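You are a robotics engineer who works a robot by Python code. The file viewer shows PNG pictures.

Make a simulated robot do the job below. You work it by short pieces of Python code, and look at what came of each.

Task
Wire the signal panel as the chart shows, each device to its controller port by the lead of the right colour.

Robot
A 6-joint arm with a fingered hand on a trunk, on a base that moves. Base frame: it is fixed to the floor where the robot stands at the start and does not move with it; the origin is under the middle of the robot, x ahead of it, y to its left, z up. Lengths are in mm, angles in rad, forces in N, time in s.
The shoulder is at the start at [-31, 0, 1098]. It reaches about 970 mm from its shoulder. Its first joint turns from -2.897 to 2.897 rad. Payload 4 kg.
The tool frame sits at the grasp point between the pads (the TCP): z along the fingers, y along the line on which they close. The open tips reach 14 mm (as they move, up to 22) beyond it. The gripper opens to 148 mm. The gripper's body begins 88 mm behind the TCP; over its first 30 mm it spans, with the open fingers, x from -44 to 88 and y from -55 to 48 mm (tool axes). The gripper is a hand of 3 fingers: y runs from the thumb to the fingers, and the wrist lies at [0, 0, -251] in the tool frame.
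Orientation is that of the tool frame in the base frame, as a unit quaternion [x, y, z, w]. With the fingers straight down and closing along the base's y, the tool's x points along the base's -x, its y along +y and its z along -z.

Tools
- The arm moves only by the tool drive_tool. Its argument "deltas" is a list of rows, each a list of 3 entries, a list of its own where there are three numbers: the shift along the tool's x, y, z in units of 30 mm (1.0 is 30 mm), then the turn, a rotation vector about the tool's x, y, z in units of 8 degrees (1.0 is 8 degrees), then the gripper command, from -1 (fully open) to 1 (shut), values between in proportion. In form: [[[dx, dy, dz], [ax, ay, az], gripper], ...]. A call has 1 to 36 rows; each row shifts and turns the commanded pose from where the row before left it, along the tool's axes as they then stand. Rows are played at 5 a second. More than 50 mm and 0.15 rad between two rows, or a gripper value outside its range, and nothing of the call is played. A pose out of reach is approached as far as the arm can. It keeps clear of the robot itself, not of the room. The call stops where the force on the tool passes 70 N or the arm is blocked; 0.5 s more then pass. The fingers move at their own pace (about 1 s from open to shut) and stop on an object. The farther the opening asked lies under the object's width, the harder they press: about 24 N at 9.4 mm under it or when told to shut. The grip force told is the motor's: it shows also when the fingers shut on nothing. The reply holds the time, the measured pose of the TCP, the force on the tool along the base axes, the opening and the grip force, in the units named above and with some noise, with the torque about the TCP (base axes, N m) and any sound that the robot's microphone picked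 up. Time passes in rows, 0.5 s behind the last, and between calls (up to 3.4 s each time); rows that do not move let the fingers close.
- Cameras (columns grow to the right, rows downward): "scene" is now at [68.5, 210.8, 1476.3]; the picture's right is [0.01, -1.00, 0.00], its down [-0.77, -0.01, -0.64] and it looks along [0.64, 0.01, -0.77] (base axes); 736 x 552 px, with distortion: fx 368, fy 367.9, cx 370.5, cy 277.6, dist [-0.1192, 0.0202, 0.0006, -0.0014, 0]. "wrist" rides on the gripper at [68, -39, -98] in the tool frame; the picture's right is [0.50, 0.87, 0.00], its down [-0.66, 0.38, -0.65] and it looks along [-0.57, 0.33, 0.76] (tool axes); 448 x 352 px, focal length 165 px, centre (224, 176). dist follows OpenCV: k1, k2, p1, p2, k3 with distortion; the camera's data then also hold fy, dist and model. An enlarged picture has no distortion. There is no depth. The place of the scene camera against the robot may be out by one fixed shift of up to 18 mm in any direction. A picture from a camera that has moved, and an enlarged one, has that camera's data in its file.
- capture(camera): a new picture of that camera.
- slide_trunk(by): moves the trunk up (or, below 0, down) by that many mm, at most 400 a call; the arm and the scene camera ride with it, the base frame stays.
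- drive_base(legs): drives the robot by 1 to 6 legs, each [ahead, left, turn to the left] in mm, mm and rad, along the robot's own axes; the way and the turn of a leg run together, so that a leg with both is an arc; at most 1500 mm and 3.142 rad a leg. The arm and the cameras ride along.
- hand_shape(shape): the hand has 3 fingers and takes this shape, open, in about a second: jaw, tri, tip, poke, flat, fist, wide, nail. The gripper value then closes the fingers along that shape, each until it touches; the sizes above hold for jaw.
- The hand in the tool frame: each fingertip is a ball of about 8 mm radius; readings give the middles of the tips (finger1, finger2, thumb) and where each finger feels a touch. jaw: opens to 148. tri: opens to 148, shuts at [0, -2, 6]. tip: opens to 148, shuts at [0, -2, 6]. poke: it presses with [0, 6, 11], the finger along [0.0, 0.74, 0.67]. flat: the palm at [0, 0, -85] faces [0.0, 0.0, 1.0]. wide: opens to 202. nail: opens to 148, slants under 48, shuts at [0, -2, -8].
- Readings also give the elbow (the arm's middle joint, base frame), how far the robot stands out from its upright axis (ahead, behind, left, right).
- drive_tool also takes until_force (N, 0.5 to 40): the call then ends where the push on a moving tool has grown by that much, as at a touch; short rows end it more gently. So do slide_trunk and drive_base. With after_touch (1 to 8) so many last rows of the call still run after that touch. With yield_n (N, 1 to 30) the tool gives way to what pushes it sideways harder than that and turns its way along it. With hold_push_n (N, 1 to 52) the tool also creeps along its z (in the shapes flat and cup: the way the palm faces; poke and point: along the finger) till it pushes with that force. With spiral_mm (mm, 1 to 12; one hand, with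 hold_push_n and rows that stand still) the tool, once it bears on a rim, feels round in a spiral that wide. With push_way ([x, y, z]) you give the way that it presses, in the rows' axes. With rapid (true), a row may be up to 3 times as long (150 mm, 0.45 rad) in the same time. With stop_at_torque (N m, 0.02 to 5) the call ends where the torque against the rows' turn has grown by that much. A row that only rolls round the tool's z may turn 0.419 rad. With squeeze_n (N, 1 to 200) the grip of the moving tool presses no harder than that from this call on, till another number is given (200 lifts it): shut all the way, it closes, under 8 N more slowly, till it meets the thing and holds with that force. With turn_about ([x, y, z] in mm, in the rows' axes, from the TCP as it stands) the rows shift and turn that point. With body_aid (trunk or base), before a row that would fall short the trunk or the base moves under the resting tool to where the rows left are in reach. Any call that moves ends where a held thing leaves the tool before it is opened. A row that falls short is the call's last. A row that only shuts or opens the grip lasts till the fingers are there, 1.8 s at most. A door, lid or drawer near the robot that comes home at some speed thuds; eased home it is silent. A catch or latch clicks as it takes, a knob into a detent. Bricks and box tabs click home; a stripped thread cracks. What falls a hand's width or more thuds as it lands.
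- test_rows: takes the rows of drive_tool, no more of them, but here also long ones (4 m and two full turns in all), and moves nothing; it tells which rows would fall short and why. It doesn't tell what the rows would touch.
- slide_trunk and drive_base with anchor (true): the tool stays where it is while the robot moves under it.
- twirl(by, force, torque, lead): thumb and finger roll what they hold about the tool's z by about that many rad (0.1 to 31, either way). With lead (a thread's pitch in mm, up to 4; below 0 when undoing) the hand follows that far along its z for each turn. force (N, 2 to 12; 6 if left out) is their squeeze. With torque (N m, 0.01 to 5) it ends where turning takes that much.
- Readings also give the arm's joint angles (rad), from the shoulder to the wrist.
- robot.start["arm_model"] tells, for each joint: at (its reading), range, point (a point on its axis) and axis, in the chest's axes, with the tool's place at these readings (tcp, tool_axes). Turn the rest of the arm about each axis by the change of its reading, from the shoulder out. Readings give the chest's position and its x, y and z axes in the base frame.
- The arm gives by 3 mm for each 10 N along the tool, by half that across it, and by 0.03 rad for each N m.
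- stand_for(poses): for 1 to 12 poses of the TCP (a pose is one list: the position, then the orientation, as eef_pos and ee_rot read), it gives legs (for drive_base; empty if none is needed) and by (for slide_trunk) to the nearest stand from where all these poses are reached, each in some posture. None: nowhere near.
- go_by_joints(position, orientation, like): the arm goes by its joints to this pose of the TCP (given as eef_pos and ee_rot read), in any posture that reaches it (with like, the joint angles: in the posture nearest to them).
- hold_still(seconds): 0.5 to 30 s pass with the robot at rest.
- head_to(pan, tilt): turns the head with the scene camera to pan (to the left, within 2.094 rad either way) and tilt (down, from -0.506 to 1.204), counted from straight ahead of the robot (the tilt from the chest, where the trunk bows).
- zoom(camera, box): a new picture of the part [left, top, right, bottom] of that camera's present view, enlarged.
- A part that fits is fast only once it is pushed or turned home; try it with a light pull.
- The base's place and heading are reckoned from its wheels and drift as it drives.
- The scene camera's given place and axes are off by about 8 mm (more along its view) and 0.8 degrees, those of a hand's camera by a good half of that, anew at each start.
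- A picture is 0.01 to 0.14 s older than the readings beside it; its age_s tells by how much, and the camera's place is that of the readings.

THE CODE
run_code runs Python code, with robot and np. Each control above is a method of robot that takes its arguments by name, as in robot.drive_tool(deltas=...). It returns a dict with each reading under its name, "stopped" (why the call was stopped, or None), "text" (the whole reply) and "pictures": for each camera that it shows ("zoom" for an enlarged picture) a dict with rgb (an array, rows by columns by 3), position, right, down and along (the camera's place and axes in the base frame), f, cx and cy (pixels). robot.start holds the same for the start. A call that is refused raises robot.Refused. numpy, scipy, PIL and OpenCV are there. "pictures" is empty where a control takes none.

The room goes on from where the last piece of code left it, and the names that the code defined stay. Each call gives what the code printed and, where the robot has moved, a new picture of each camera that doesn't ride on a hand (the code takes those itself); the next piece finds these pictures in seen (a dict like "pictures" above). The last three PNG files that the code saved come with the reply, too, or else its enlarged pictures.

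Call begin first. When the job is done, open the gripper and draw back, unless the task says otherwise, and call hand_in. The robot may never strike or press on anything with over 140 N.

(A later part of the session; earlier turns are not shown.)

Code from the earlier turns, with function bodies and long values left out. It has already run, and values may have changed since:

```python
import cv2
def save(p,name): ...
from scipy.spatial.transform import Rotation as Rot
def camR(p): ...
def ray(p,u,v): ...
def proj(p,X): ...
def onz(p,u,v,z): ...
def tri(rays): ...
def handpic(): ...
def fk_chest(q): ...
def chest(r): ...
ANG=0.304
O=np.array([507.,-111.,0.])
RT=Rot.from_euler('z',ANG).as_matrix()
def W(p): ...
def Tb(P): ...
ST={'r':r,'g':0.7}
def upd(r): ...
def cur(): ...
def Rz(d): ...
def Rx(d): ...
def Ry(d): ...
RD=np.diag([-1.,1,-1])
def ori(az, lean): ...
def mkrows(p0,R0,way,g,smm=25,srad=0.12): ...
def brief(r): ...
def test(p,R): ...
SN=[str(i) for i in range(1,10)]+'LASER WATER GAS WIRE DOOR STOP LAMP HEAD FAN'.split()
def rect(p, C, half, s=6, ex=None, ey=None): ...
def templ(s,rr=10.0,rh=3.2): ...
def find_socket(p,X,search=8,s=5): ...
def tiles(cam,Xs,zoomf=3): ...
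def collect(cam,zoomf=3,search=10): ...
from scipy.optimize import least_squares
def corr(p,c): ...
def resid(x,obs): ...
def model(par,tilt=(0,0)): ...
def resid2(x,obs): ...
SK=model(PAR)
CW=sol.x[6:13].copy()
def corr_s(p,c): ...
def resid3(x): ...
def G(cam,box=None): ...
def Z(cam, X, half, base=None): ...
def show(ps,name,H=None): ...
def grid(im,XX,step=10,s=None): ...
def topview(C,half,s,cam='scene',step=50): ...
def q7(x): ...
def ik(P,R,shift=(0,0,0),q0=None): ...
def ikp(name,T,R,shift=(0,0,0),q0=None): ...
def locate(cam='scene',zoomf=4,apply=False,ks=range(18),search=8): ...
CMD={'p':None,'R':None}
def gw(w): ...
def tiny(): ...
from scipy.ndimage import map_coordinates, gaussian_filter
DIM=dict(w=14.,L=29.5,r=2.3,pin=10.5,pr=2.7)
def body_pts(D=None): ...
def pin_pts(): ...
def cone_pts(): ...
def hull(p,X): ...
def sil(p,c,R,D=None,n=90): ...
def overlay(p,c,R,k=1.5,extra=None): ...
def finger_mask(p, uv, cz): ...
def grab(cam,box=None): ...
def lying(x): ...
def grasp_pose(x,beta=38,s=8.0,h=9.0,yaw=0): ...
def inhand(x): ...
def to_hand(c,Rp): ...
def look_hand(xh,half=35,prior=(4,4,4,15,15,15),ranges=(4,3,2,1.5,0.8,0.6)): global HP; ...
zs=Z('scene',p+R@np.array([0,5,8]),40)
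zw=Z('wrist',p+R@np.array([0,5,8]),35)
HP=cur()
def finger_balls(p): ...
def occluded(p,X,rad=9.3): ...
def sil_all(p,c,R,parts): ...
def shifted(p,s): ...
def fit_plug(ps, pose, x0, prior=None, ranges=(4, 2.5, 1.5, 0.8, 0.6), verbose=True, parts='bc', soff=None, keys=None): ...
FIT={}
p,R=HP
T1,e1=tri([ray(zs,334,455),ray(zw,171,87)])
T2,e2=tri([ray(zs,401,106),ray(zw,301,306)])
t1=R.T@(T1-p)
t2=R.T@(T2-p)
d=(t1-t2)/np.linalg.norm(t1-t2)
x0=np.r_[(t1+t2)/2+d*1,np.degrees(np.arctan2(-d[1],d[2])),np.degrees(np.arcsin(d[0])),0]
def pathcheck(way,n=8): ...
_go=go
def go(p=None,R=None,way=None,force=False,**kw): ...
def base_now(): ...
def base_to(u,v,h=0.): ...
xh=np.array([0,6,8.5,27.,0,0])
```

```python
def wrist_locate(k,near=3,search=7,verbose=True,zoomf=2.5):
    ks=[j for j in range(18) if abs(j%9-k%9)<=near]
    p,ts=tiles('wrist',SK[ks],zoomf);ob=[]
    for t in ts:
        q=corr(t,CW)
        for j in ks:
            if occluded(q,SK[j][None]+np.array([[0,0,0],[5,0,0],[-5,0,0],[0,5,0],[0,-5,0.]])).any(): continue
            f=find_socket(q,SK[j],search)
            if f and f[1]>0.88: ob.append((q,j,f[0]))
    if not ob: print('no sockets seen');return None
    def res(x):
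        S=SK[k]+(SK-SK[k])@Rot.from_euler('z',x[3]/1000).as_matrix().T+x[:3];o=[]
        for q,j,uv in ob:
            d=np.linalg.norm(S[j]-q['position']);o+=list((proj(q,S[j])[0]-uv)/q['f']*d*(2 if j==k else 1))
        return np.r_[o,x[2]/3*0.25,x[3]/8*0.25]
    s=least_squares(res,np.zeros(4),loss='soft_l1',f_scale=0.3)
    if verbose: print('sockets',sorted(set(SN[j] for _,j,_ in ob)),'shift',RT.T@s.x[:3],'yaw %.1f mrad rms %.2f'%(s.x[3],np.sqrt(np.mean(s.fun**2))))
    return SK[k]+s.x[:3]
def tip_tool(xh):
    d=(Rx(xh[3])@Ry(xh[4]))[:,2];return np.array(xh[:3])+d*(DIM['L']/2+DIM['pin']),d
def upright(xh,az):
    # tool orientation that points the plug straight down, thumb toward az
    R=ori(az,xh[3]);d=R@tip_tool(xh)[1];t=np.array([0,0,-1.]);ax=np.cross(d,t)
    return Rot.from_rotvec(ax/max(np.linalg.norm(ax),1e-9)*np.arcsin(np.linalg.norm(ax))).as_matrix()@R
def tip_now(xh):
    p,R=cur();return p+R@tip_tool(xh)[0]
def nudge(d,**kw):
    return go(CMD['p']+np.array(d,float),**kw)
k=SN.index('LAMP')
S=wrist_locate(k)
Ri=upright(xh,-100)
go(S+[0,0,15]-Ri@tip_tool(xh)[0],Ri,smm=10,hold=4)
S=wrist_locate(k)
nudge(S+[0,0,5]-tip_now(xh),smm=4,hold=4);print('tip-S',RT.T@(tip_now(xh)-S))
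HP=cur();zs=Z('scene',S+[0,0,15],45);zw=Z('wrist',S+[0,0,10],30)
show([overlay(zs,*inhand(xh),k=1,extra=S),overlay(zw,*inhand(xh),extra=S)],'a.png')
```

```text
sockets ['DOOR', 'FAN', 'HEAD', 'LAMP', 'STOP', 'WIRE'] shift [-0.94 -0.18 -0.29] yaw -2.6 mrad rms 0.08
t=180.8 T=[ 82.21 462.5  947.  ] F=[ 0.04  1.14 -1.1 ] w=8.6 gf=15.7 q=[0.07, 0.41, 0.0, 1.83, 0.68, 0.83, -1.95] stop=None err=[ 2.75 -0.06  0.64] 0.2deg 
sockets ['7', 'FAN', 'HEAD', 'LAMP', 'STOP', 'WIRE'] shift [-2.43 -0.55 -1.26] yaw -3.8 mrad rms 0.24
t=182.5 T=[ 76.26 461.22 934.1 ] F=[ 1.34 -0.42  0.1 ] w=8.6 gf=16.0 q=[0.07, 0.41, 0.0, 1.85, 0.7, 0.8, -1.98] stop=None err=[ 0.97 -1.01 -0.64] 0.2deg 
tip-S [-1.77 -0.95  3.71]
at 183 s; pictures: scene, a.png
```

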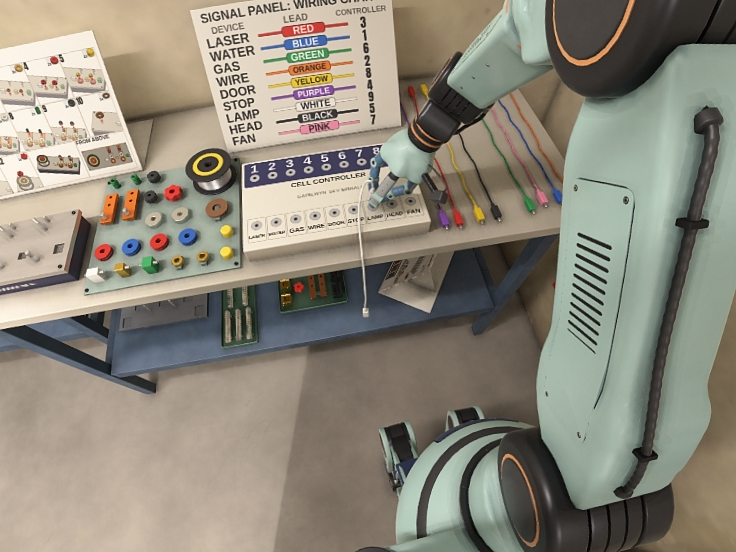

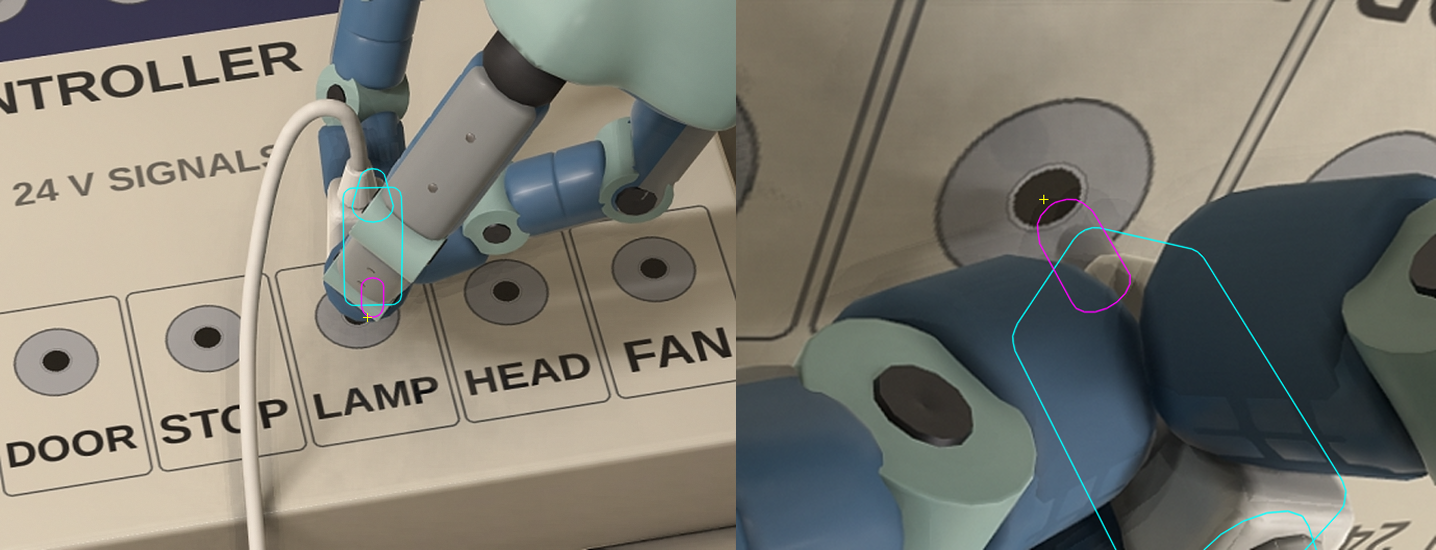

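```python
d=S-tip_now(xh);d[2]=0
nudge(d,hold=3);print('tip-S',RT.T@(tip_now(xh)-S))
r=nudge([0,0,-18],smm=1.2,until_force=2.5,hold=0);print('tip-S',RT.T@(tip_now(xh)-S),r['fingertips'],r.get('touch'))
HP=cur();zs=Z('scene',S+[0,0,15],45);zw=Z('wrist',S+[0,0,10],30)
show([zs,overlay(zw,*inhand(xh),extra=S)],'a.png')
```

```text
t=183.4 T=[ 78.13 462.84 934.5 ] F=[-0.57 -0.14  0.6 ] w=8.6 gf=16.2 q=[0.07, 0.42, 0.0, 1.84, 0.69, 0.8, -1.98] stop=None err=[ 1.07 -0.34 -0.24] 0.2deg 
tip-S [0.1  0.67 4.11]
t=185.3 T=[ 77.88 462.39 927.8 ] F=[-2.17 -0.58 -0.9 ] w=8.8 gf=15.0 q=[0.07, 0.43, 0.0, 1.85, 0.7, 0.79, -1.99] stop=stopped in row 7: the force on the tool changed by as much as was asked; the commanded pose now lies on the row's line, as far along as the to err=[ 0.82 -0.79 11.06] 0.3deg 
tip-S [-0.21  0.24 -2.59] [[12.3, 6.3, 3.7], [-11.7, 5.5, 4.4], [0.2, -4.4, 4.5]] [[6.9, 6.5, 4.2], [-6.6, 6.2, 4.4], [-0.1, 0.9, 7.1]]
at 185 s; pictures: scene, a.png
```

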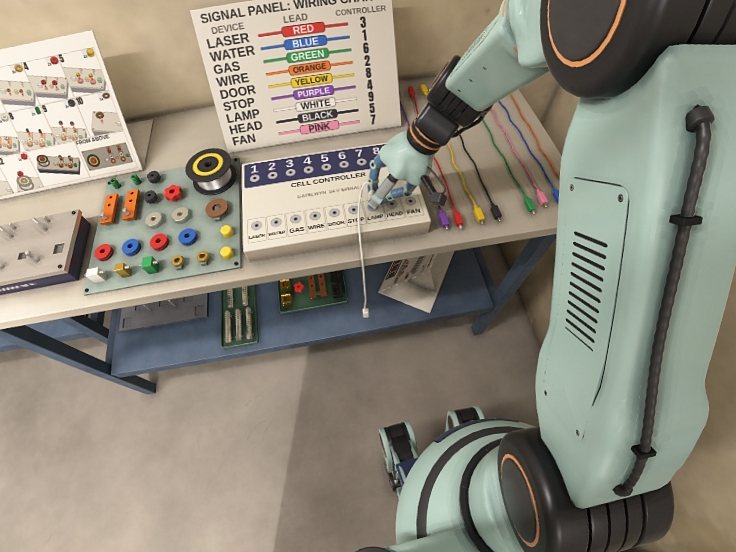

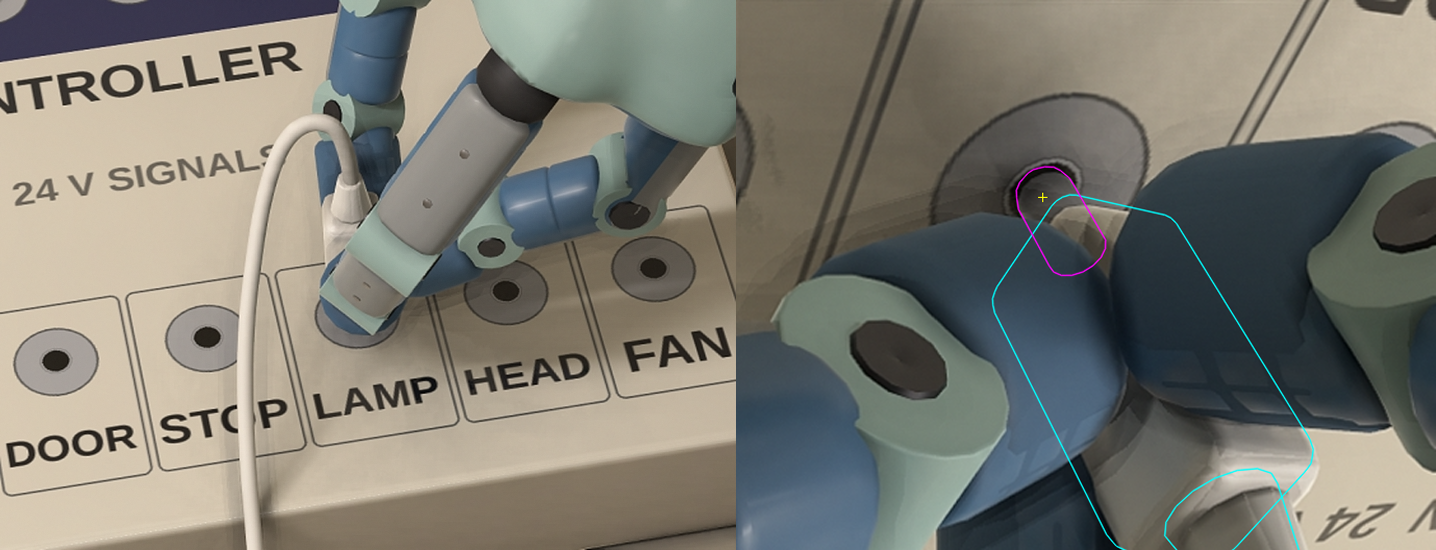

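```python
def mf(r): return RT.T@np.array(r.get('mean force',r['wrist_force']))
for i in range(9):
    r=nudge([0,0,-1.5],hold=3,quiet=True)
    F=mf(r);print(i,'tip-S',RT.T@(tip_now(xh)-S),'F',F,r['grip_width'],r['fingertips'],[l for l in r['text'].split('\n') if 'sound' in l or 'click' in l])
    if np.linalg.norm(F)>12: break
HP=cur();zs=Z('scene',S+[0,0,15],45);zw=Z('wrist',S+[0,0,10],30)
show([zs,overlay(zw,*inhand(xh),extra=S)],'a.png')
```

```text
0 tip-S [ 0.23  0.62 -2.89] F [-2.12 -1.42  1.98] 8.8 [[12.3, 6.3, 3.7], [-11.7, 5.5, 4.4], [0.2, -4.4, 4.5]] []
1 tip-S [-0.08 -0.22 -3.79] F [-1.89 -1.35  2.74] 8.8 [[12.3, 6.3, 3.7], [-11.7, 5.5, 4.4], [0.2, -4.4, 4.5]] []
2 tip-S [ 0.16 -0.72 -4.88] F [-2.21 -1.07  5.23] 8.9 [[12.3, 6.3, 3.7], [-11.7, 5.5, 4.4], [0.2, -4.4, 4.5]] []
3 tip-S [-0.82  0.95 -5.89] F [-1.81 -1.86  5.41] 8.9 [[12.3, 6.3, 3.7], [-11.7, 5.5, 4.4], [0.2, -4.4, 4.5]] []
t=189.9 T=[ 79.19 461.56 923.9 ] F=[-3.54  0.06  8.  ] w=8.8 gf=15.9 q=[0.07, 0.44, 0.0, 1.85, 0.71, 0.79, -2.0] stop=None err=[ 1.31 -0.83  3.6 ] 0.1deg 
4 tip-S [ 1.04 -0.58 -6.48] F [-2.87 -1.4   8.39] 8.8 [[12.3, 6.3, 3.7], [-11.7, 5.5, 4.4], [0.2, -4.4, 4.5]] []
t=190.8 T=[ 78.88 461.55 923.5 ] F=[-2.39 -2.29 10.2 ] w=8.8 gf=15.6 q=[0.07, 0.44, 0.0, 1.85, 0.71, 0.79, -2.0] stop=None err=[ 1.   -0.84  4.7 ] 0.2deg 
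5 tip-S [ 0.86 -0.56 -6.87] F [-2.54 -1.58  9.07] 8.8 [[12.3, 6.3, 3.7], [-11.7, 5.5, 4.4], [0.2, -4.4, 4.5]] []
6 tip-S [ 0.33 -1.12 -7.97] F [-2.62 -2.04 11.1 ] 9.1 [[12.3, 6.3, 3.7], [-11.7, 5.5, 4.4], [0.4, -3.6, 2.8]] []
7 tip-S [ 0.78 -1.91 -8.87] F [-3.71 -1.85  9.59] 9.3 [[12.3, 6.3, 3.7], [-11.7, 5.5, 4.4], [0.4, -3.6, 2.8]] []
8 tip-S [-0.67 -0.4  -9.57] F [-2.64 -1.89  8.81] 9.3 [[12.3, 6.3, 3.7], [-11.7, 5.5, 4.4], [0.4, -3.6, 2.8]] []
at 194 s; pictures: scene, a.png
```

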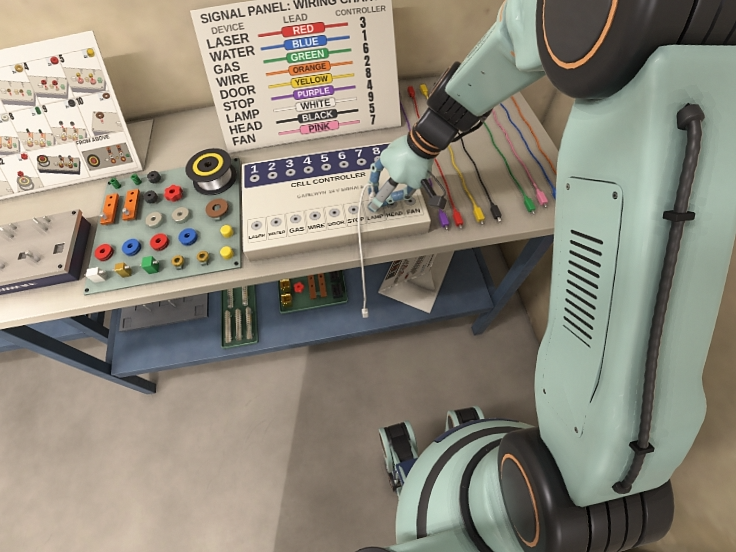

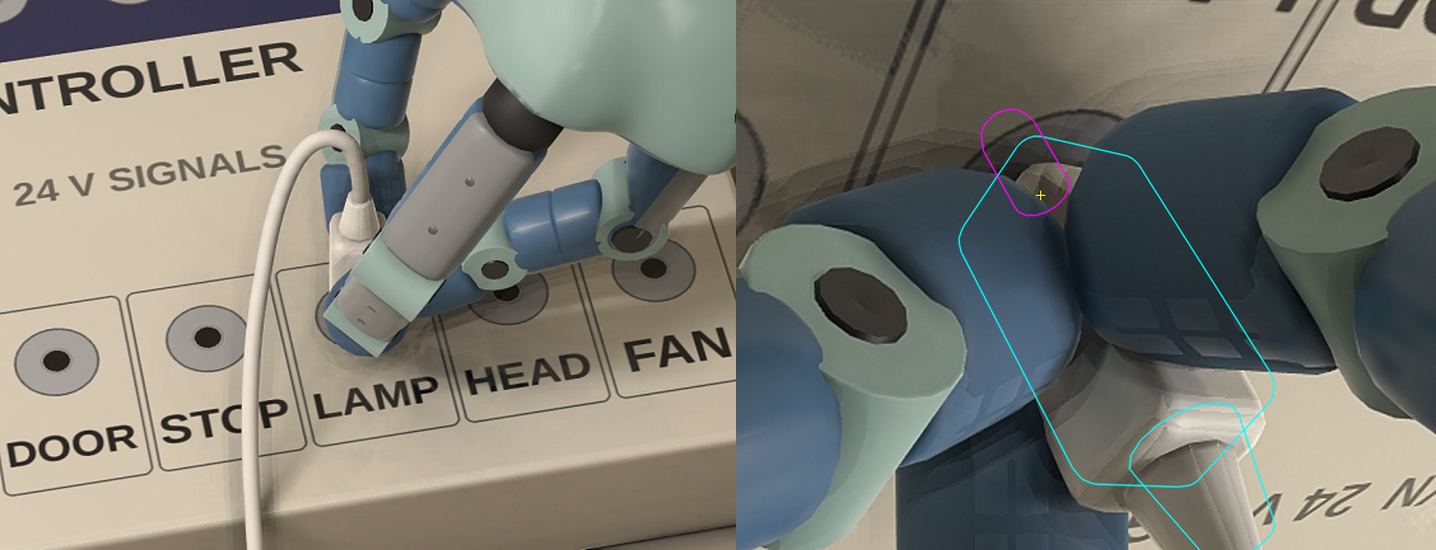

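```python
def snd(r): return [l for l in r['text'].split('\n') if any(s in l for s in('sound','click','hear','thud'))]
r=go(hold=3,squeeze_n=22,quiet=True)
for i in range(7):
    r=nudge([0,0,-1.2],hold=3,quiet=True)
    F=mf(r);print(i,'tip-S',RT.T@(tip_now(xh)-S),'F',F,r['grip_width'],r['fingertips'],snd(r))
    if np.linalg.norm(F)>17: break
HP=cur();zs=Z('scene',S+[0,0,15],45);zw=Z('wrist',S+[0,0,10],30)
show([zs,overlay(zw,*inhand(xh),extra=S)],'a.png')
```

```text
0 tip-S [ -0.37  -1.23 -12.37] F [-4.58 -0.88 11.15] 9.8 [[11.5, 5.8, 2.9], [-11.0, 5.6, 2.4], [0.7, -2.4, 3.6]] []
1 tip-S [  0.83  -1.29 -12.67] F [-3.59 -2.87 11.58] 9.4 [[11.5, 5.8, 2.9], [-11.0, 5.6, 2.4], [0.7, -2.4, 3.6]] []
2 tip-S [  0.83  -1.29 -12.77] F [-4.94 -2.84 14.26] 9.5 [[11.5, 5.8, 2.9], [-11.0, 5.6, 2.4], [0.7, -2.4, 3.6]] []
3 tip-S [  0.67  -0.13 -13.75] F [-4.93 -1.74 16.27] 9.5 [[11.5, 5.8, 2.9], [-11.0, 5.6, 2.4], [-0.3, -2.4, 2.8]] []
at 199 s; pictures: scene, a.png
```

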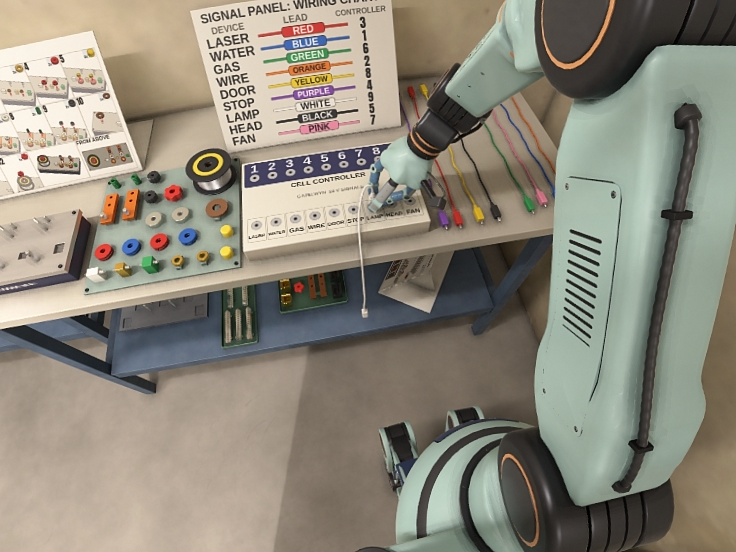

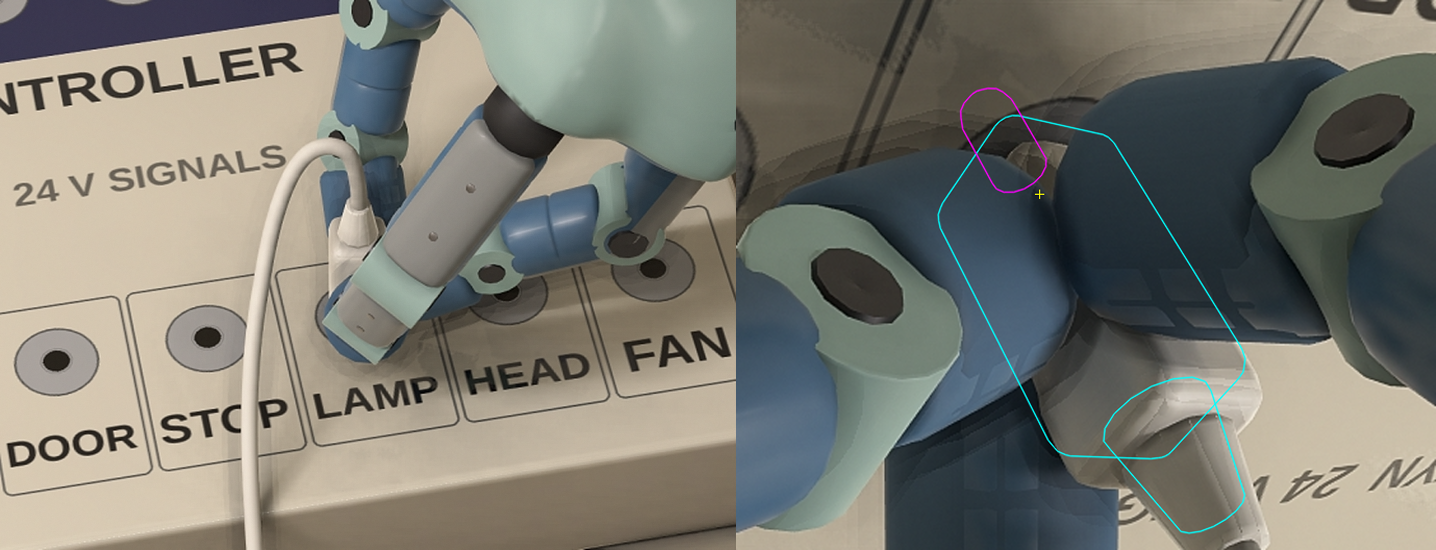

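```python
r=nudge([0,0,4],hold=3);print(mf(r))
r=go(g=gw(34),hold=6);print(mf(r),r.get('touch'))
def standing(x):
    # x: du,dv,dz from the seat, tilt a, tilt b, yaw
    Rp=RT@Rx(x[3])@Ry(x[4])@Rz(x[5]+90)@RD
    return S+RT@np.array(x[:3])-Rp[:,2]*DIM['L']/2,Rp
p,R=cur()
r=go(CMD['p']-R[:,2]*15+[0,0,10],smm=5,hold=3)
zs=Z('scene',S+[0,0,15],35);zw=Z('wrist',S+[0,0,15],35)
xs=fit_plug([zw],standing,[0,0,0,0,0,-100],prior=(1,1,3,5,5,20),ranges=(2,1.5,1,0.6))
show([zs,overlay(zw,*standing(xs),extra=S)],'a.png')
```

```text
t=199.7 T=[ 78.87 462.18 917.1 ] F=[-5.71 -2.82  7.8 ] w=10.1 gf=22.2 q=[0.07, 0.45, 0.0, 1.85, 0.72, 0.78, -2.02] stop=None err=[-0.01  0.63 -1.1 ] 0.2deg 
[-4.7  -2.75  8.21]
t=203.2 T=[ 78.1  462.42 922.4 ] F=[-0.37  4.83 12.7 ] w=33.1 gf=0.1 q=[0.07, 0.44, 0.0, 1.85, 0.71, 0.78, -2.0] stop=None err=[-0.77  0.87  4.2 ] 0.2deg 
[0.28 2.2  5.97] [None, None, [-0.2, -23.4, 13.8]]
t=205.2 T=[ 76.35 455.85 938.8 ] F=[ 1.23 -0.07  0.  ] w=35.1 gf=0.1 q=[0.09, 0.41, 0.0, 1.85, 0.69, 0.81, -1.99] stop=None err=[-0.61  0.11 -6.98] 0.1deg 
fit [   1.42    0.13   -1.78   -1.78    3.04 -102.15] pts [96] inl 0.96 med 0.09
at 205 s; pictures: scene, a.png
```

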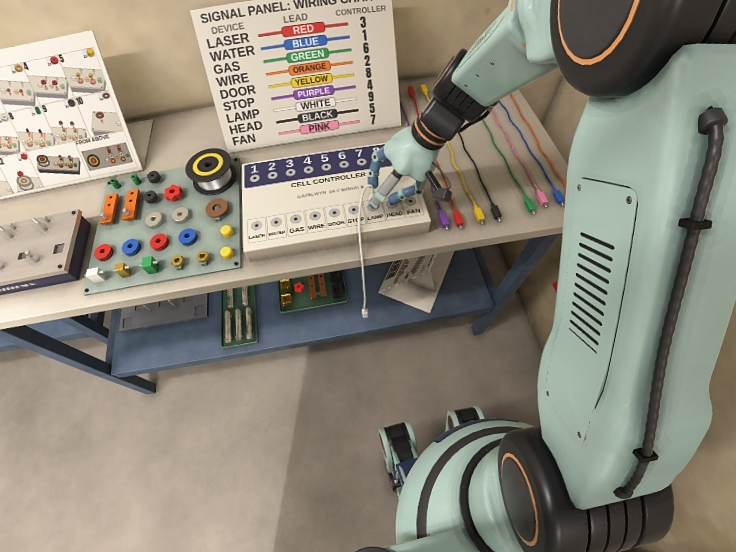

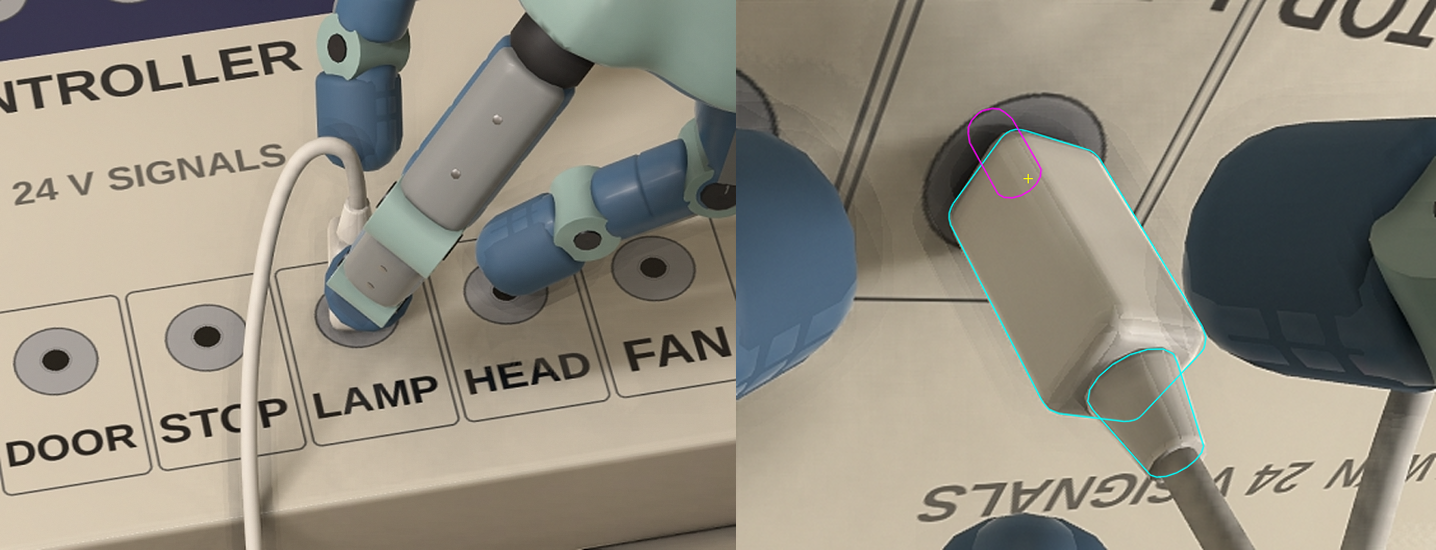

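```python
def _go(p=None,R=None,g=None,smm=25,srad=0.12,way=None,hold=2,quiet=False,sync=False,**kw):
    if CMD['p'] is None or sync: CMD['p'],CMD['R']=cur()
    p0,R0=CMD['p'],CMD['R']
    if way is None: way=[(p0 if p is None else np.array(p,float),R0 if R is None else R)]
    if g is None: g=ST['g']
    ST['g']=g
    rows=mkrows(p0,R0,way,g,smm,srad)+[[[0,0,0],[0,0,0],float(g)]]*hold
    for i in range(0,len(rows),36):
        r=upd(robot.drive_tool(deltas=rows[i:i+36],**kw))
        if r['stopped']: break
    p1,R1=cur();F=np.linalg.norm(mf(r))
    e=np.linalg.norm(p1-way[-1][0]);ea=np.degrees(Rot.from_matrix(R1.T@way[-1][1]).magnitude())
    if r['stopped'] or (F<2 and (e>3.5 or ea>1.5)) or any(k in kw for k in('hold_push_n','yield_n')): CMD['p'],CMD['R']=p1,R1
    else: CMD['p'],CMD['R']=way[-1]
    if not quiet or (r['stopped'] and 'until_force' not in kw) or snd(r) or 'short' in r['text']:
        print(f"T={Tb(p1).round(1)} F={mf(r).round(1)} w={r['grip_width']} q={[round(x,2) for x in r['joint angles']]} err={e:.1f}mm {ea:.1f}deg",(r['stopped'] or '')[:110],snd(r),[l for l in r['text'].split('\n') if 'short' in l])
    return r
p,R=cur()
go(p-R[:,2]*60+[0,0,20],smm=10,sync=True)
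go(W([60,300,1100]),ori(-100,10))
upd(robot.hold_still(seconds=1))
zs=Z('scene',S+[0,0,15],35)
xs=fit_plug([zs],standing,[0,0,0,0,0,-100],prior=(3,3,0.3,5,5,20),ranges=(3,2,1.5,1,0.6))
ps=G('scene');zh=G('scene',[305,265,425,355])
show([overlay(zs,*standing(xs),k=1,extra=standing(xs)[0]-[0,0,DIM['L']/2]),zh],'a.png')
```

```text
T=[  73.5  428.8 1012.2] F=[0.3 0.5 0.2] w=34.7 q=[0.15, 0.29, 0.0, 1.8, 0.61, 0.98, -1.91] err=1.7mm 0.0deg  [] []
T=[  60.9  299.7 1098.3] F=[-0.3 -0.2  0.2] w=34.7 q=[0.29, 0.2, 0.0, 1.6, 0.24, 1.22, -1.76] err=1.9mm 0.3deg  [] []
fit [ -3.92   3.14   0.02   2.74  13.99 -98.75] pts [95] inl 0.88 med 0.08
at 210 s; pictures: scene, a.png
```

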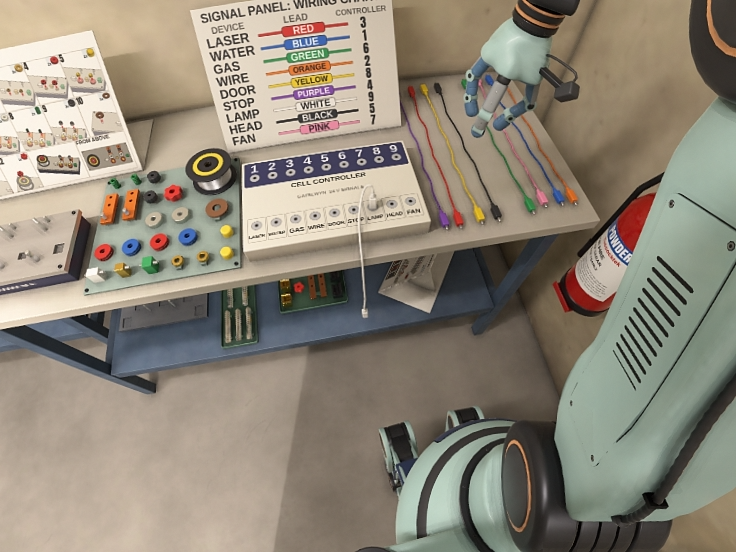

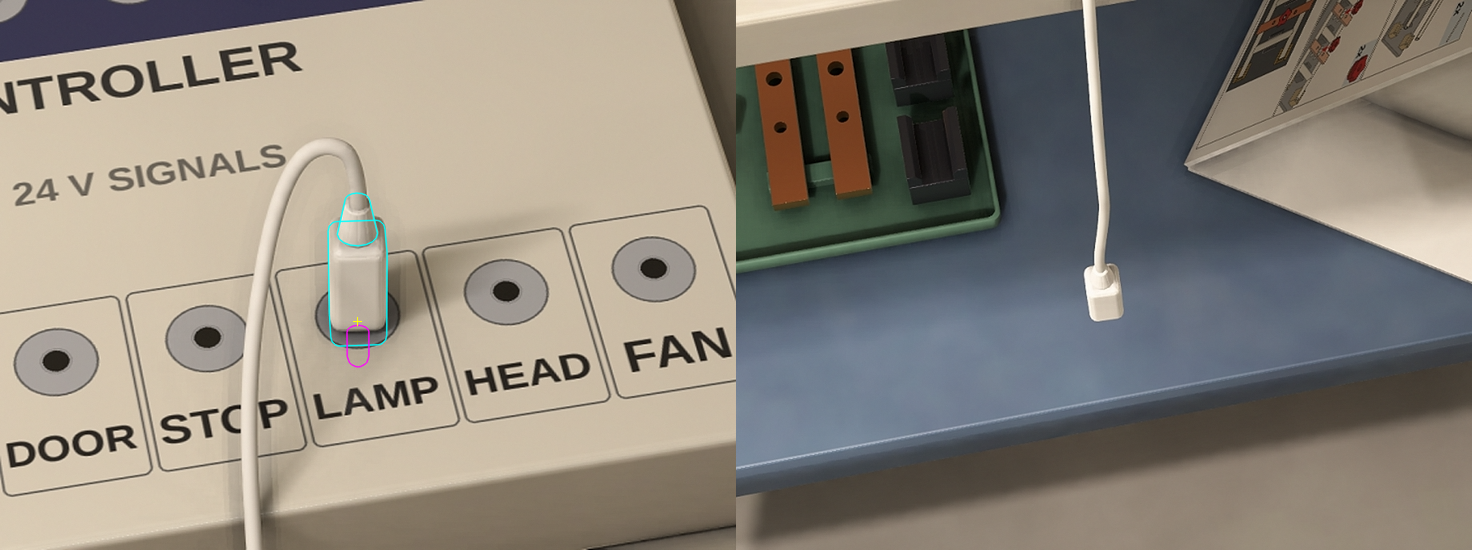

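```python
o,d=ray(zh,1104-736,293)
for u in (-10,-20,-30): print(Tb(o+d*(u-Tb(o)[0])/(d@RT)[0]))
b,_=base_now();print(b,Tb(ST['r']['chest position']))
for bu,bv in [(-400,380),(-480,380),(-480,280),(-550,400),(-400,250)]:
    sh=(bu-b[0],bv-b[1],0);print(bu,bv)
    q0=[-0.3,0.8,2,0,0.3,0]
    for az in (180,-140,140):
        ikp(f' hang {az}',[-25,515,650],ori(az,27),sh,q0)
        ikp(f' mid {az}',[-60,500,960],ori(az,27),sh,q0)
```

```text
[-10.   513.05 598.38]
[-20.   514.35 622.72]
[-30.   515.66 647.07]
[-403.14  380.31] [-459.99  382.53 1102.6 ]
-400 380
 hang 180 [-0.39  1.    2.22  0.36 -0.7   0.05] err 0 margin 0.35
 mid 180 [-0.46 -0.03  2.52 -1.3   0.27  1.67] err 0 margin 0.04
 hang -140 [-0.17  0.99  2.21 -0.35 -0.65 -0.21] err 0 margin 0.35
 mid -140 [-0.16 -0.04  2.51  1.12  0.23 -1.6 ] err 0 margin 0.05
 hang 140 [-0.53  1.01  2.05 -1.95  0.56  3.18] err 0 margin -0.18
 mid 140 [-0.62  0.1   2.35 -0.96  0.68  2.11] err 0 margin 0.22
-480 380
 hang 180 [-0.32  1.    2.01  0.4  -0.5  -0.09] err 0 margin 0.56
 mid 180 [-0.35  0.11  2.3  -1.    0.24  1.28] err 0 margin 0.26
 hang -140 [-0.14  0.99  1.98 -0.54 -0.45 -0.02] err 0 margin 0.58
 mid -140 [-0.13  0.12  2.27  0.89  0.3  -1.39] err 0 margin 0.29
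 hang 140 [-0.45  1.03  1.83 -1.71  0.5   2.81] err 0 margin 0.19
 mid 140 [-0.5   0.22  2.13 -0.9   0.68  1.92] err 0 margin 0.44
-480 280
 hang 180 [-0.53  1.03  1.87 -2.35  0.43  2.84] err 0 margin 0.16
 mid 180 [-0.6   0.21  2.16 -0.99  0.41  1.46] err 0 margin 0.41
 hang -140 [-0.36  1.01  1.9  -0.29 -0.37 -0.06] err 0 margin 0.67
 mid -140 [-0.4   0.18  2.19  0.44  0.2  -0.73] err 0 margin 0.37
 hang 140 [-0.62  1.09  1.64 -1.32  0.56  2.55] err 0 margin 0.45
 mid 140 [-0.7   0.35  1.94 -0.81  0.83  1.99] err 0 margin 0.63
-550 400
 hang 180 [-0.23  1.02  1.81  0.44 -0.33 -0.22] err 0 margin 0.76
 mid 180 [-0.24  0.22  2.1  -0.62  0.25  0.81] err 0 margin 0.46
 hang -140 [-0.08  1.03  1.76  2.2   0.32 -2.8 ] err 0 margin 0.20
 mid -140 [-0.06  0.25  2.05  0.75  0.4  -1.3 ] err 0 margin 0.51
 hang 140 [-0.36  1.07  1.63 -1.49  0.46  2.47] err 0 margin 0.54
 mid 140 [-0.39  0.33  1.94 -0.82  0.67  1.72] err 0 margin 0.63
-400 250
 hang 180 [-0.68  1.02  2.01  0.79 -0.55 -0.13] err 0 margin 0.55
 mid 180 [-0.8   0.15  2.3  -1.11  0.49  1.77] err 0 margin 0.27
 hang -140 [-0.5   1.    2.08 -0.05 -0.54 -0.17] err 0 margin 0.49
 mid -140 [-0.58  0.08  2.37 -0.23  0.09  0.09] err 0 margin 0.19
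 hang 140 [-0.77  1.07  1.78 -1.39  0.59  2.79] err 0 margin 0.21
 mid 140 [-0.88  0.3   2.07 -0.82  0.87  2.18] err 0 margin 0.50
at 210 s; pictures: none, as the robot has not moved
```

```python
def by_joints(T,R,q0):
    P=W(T);x,e,m=ik(P,R,q0=q0)
    if e>1 or m<0.05: raise RuntimeError(f'ik {x} {e} {m}')
    r=upd(robot.go_by_joints(position=P.tolist(),orientation=Rot.from_matrix(R).as_quat().tolist(),like=[float(a) for a in q7(x)]))
    CMD['p']=None;print('joints',r['joint angles'],Tb(r['eef_pos']),r['stopped'],'trunk',r['trunk travel left (down, up)']);return r
go(W([0,450,1150]),ori(-120,10))
base_to(-440,270)
by_joints([-30,520,1130],ori(165,27),[-0.6,0.1,2.0,2.3,-0.6,-1.2])
go(W([-75,540,1000]))
go(W([-75,540,850]),g=gw(40),hold=5)
w=G('wrist');zw=Z('wrist',S+[0,0,10],30)
show([w,overlay(zw,*standing([0,0,0,0,0,-101]),extra=S),zw],'a.png');print(Tb(w['position']))
```

```text
T=[   0.9  450.7 1148. ] F=[-0.3  0.5  0.2] w=34.7 q=[-0.08, -0.07, 0.0, 1.81, 0.14, 1.14, -1.02] err=2.3mm 0.5deg  [] []
base (array([-436.74,  275.57]), 0.0040000000000000036) None
joints [-0.766, 0.047, 0.0, 1.834, 2.52, -0.979, -1.82] [ -29.99  518.76 1129.6 ] None trunk [-250.0, 67.0]
T=[ -75.4  541.8 1001.1] F=[-0.   0.4 -0.5] w=34.8 q=[-0.85, 0.18, 0.0, 2.08, 2.29, -0.74, -1.4] err=2.1mm 0.2deg  [] []
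T=[-74.  542.  850.1] F=[ 0.1 -0.1 -0.5] w=40.5 q=[-0.81, 0.52, 0.0, 2.14, 1.78, -0.53, -0.83] err=2.2mm 0.3deg  [] []
[-128.28  622.48  915.58]
at 222 s; pictures: scene
```

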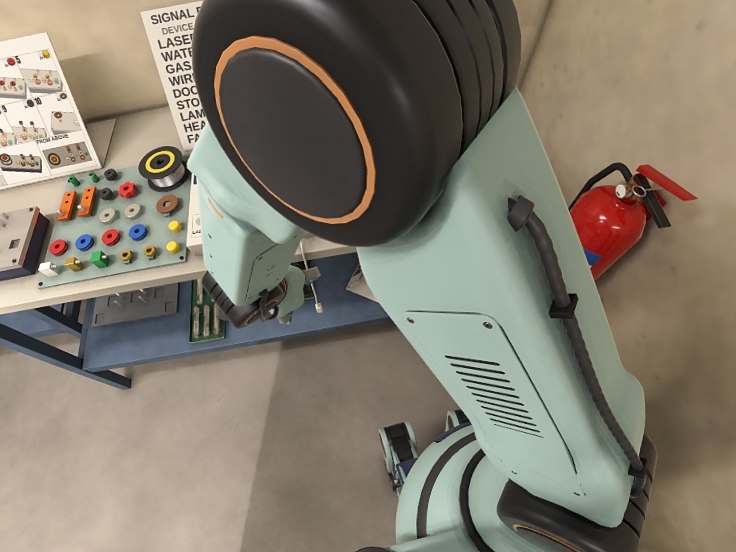

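```python
show([w,zw],'a.png',528)
show([overlay(zw,*standing([0,0,0,0,0,-101]),extra=S)],'b.png')
```

```text
at 222 s; pictures: a.png, b.png
```

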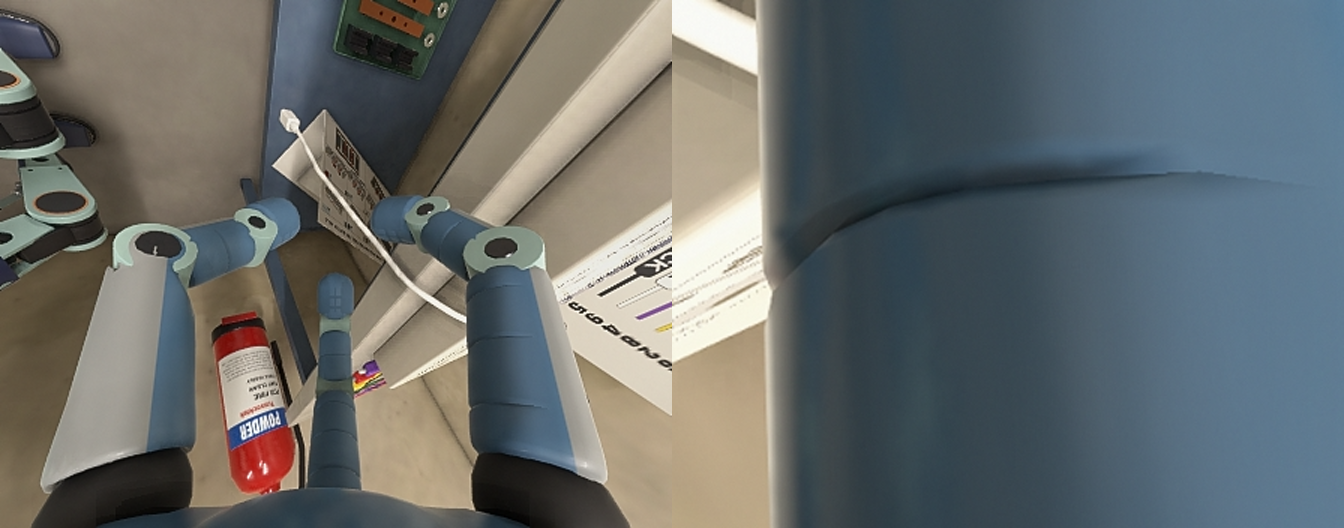

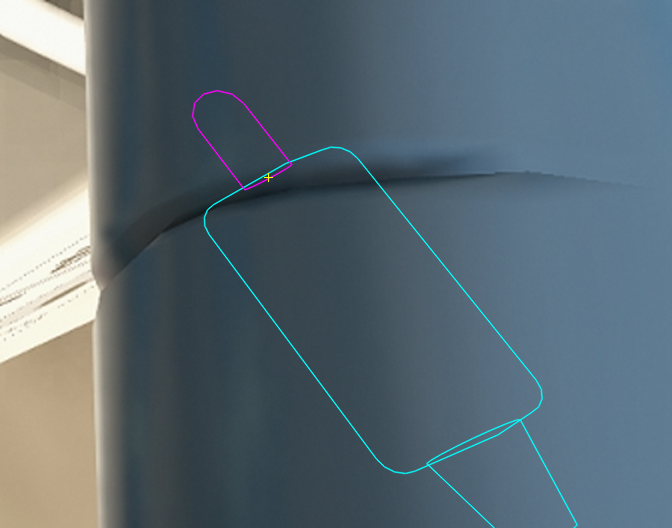

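```python
_w=G('wrist');_p,_R=cur();CAMT=_R.T@(_w['position']-_p);CAMR=_R.T@camR(_w)
def virt(P,R,tips=None):
    M=R@CAMR;return dict(position=P+R@CAMT,right=M[:,0],down=M[:,1],along=M[:,2],f=_w['f'],cx=224.,cy=176.,tcp=P,Rt=R,tips=tips or ST['r']['fingertips'],cam='wrist')
ball=np.array([[a,b,c] for a in(-9,9) for b in(-9,9) for c in(0,15)],float)
for az in (165,175,185):
    for v in (520,540,570,600):
        vc=virt(W([-70,v,850]),ori(az,27));print(az,v,occluded(vc,S+ball,12).sum(),proj(vc,S)[0],end=' | ')
    print()
wh1=w
go(W([-70,585,850]),ori(175,27),hold=5)
w=G('wrist');zw=Z('wrist',S+[0,0,10],30)
show([w,zw],'a.png',528)
```

```text
165 520 8 [337.47 216.57] | 165 540 8 [325.11 223.92] | 165 570 8 [309.42 233.25] | 165 600 5 [296.38 241.01] | 
175 520 8 [317.11 227.89] | 175 540 8 [305.25 234.74] | 175 570 2 [289.76 243.7 ] | 175 600 0 [276.49 251.37] | 
185 520 6 [298.05 238.2 ] | 185 540 2 [286.38 244.76] | 185 570 0 [270.69 253.58] | 185 600 0 [256.83 261.37] | 
T=[-69.7 586.7 850. ] F=[ 0.2 -0.4  0. ] w=40.5 q=[-0.84, 0.54, 0.0, 2.08, 1.77, -0.49, -0.96] err=1.7mm 0.1deg  [] []
at 223 s; pictures: scene, a.png
```

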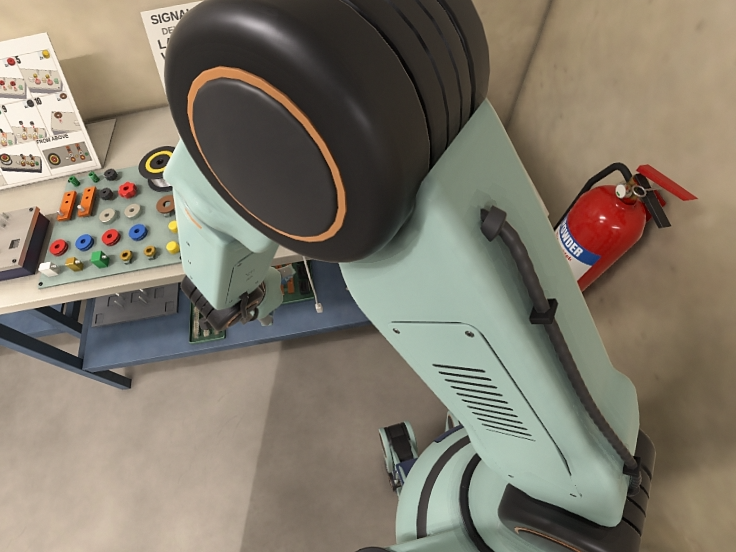

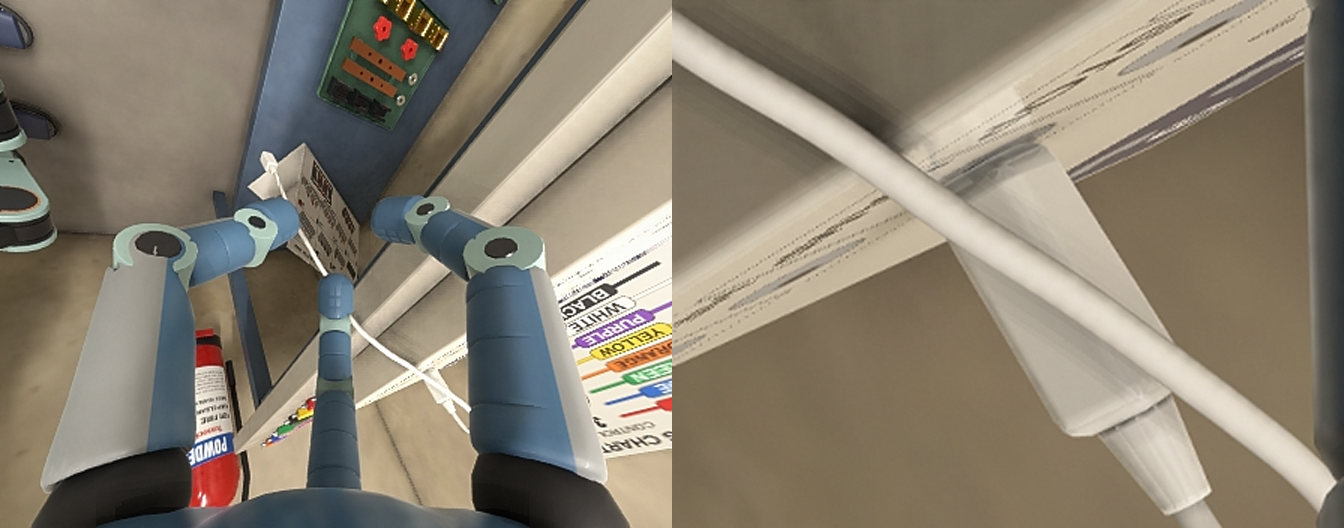

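```python
def upview(p,X,half,size=(420,420)):
    # re-project as an upright camera that looks at X
    a=np.array(X)-p['position'];d=np.linalg.norm(a);a/=d
    rgt=np.cross(a,[0,0,1.]);rgt/=np.linalg.norm(rgt);dn=np.cross(a,rgt)
    s=size[0]/2/half
    return rect(p,X,((size[0]/2)/s,(size[1]/2)/s),s,rgt,dn)[0]
Hc,e=tri([ray(wh1,289/1.5,120/1.5),ray(w,268/1.5,160/1.5),ray(zh,1104-736,293)]);print(Tb(Hc),e)
def hanging(x):
    Rp=RT@Rx(x[3])@Ry(x[4])@Rz(x[5]+90)@RD
    return W(x[:3]),Rp
Rh=ori(170,27)
Pv=Hc+W([-45,0,70])-O
go(Pv,Rh,g=gw(60),hold=6)
w=G('wrist');zw=Z('wrist',Hc,40)
show([w,zw,upview(zw,Hc,35,(352,352))],'a.png',440)
```

```text
[-24.88 514.71 628.3 ] [1.0, 1.9, 2.4]
T=[-69.6 518.8 698.9] F=[ 0.2  0.1 -0.2] w=60.3 q=[-0.7, 0.89, 0.0, 2.09, 1.02, -0.53, -0.18] err=4.2mm 0.2deg  [] []
at 226 s; pictures: scene, a.png
```

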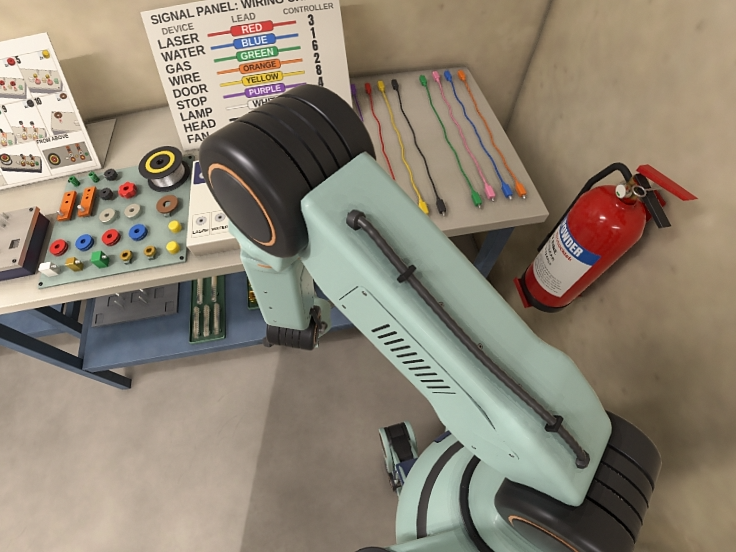

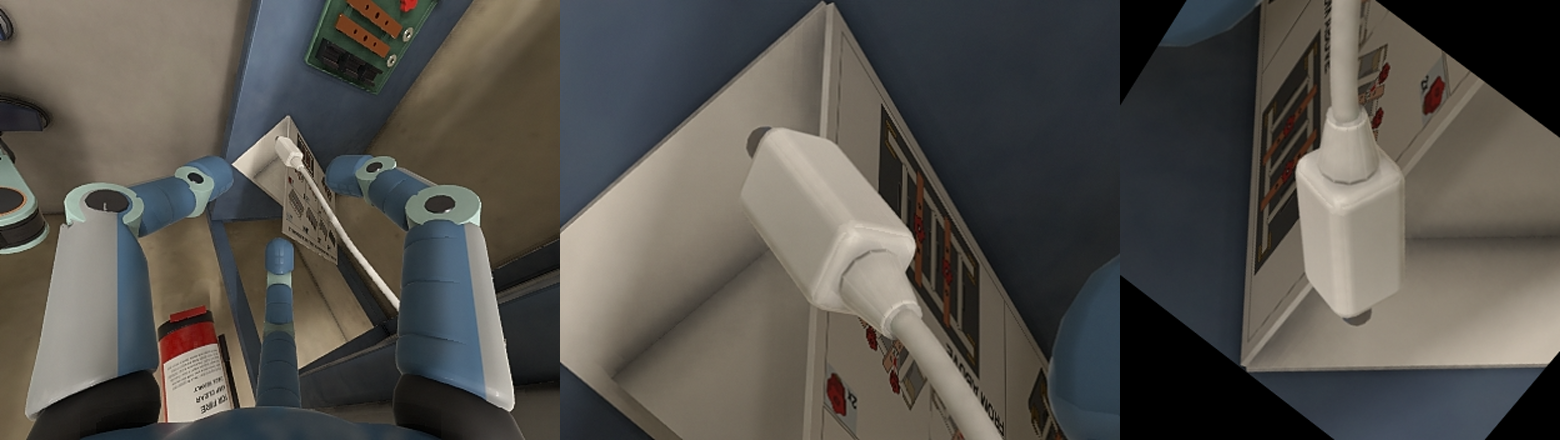

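```python
def fit_multi(ps,pose,x0,iy,yaws,**kw):
    best=None
    for y in yaws:
        x=np.array(x0,float);x[iy]=y
        x=fit_plug(ps,pose,x,verbose=False,**kw);sc=FIT['inl']*FIT['n']
        if best is None or sc>best[0]: best=(sc,x,FIT['inl'],FIT['n'])
    print('best',best[1],'inl %.2f n %d'%best[2:]);return best[1]
zA=zw
xg=fit_multi([zA],hanging,np.r_[Tb(Hc),0,0,0],5,[140,162,185,207],prior=(5,5,5,10,10,30),ranges=(5,3,2,1.5,1,0.6))
go(hanging(xg)[0]+W([-35,-25,28])-O,hold=6)
zB=Z('wrist',hanging(xg)[0],35)
xg2=fit_multi([zB],hanging,xg,5,[xg[5]-10,xg[5],xg[5]+10],prior=(5,5,5,10,10,30),ranges=(4,3,2,1.5,1,0.6))
show([overlay(zA,*hanging(xg)),overlay(zB,*hanging(xg2))],'a.png')
```

```text
best [-24.   511.62 624.06  -2.12   0.58 176.38] inl 0.94 n 90
T=[-58.9 485.2 651.1] F=[-0.1 -0.1  0.1] w=60.3 q=[-0.61, 1.01, 0.0, 2.06, 0.82, -0.56, -0.05] err=1.7mm 0.0deg  [] []
best [-21.64 511.96 623.69  -2.44   0.33 176.75] inl 0.99 n 68
at 228 s; pictures: scene, a.png
```

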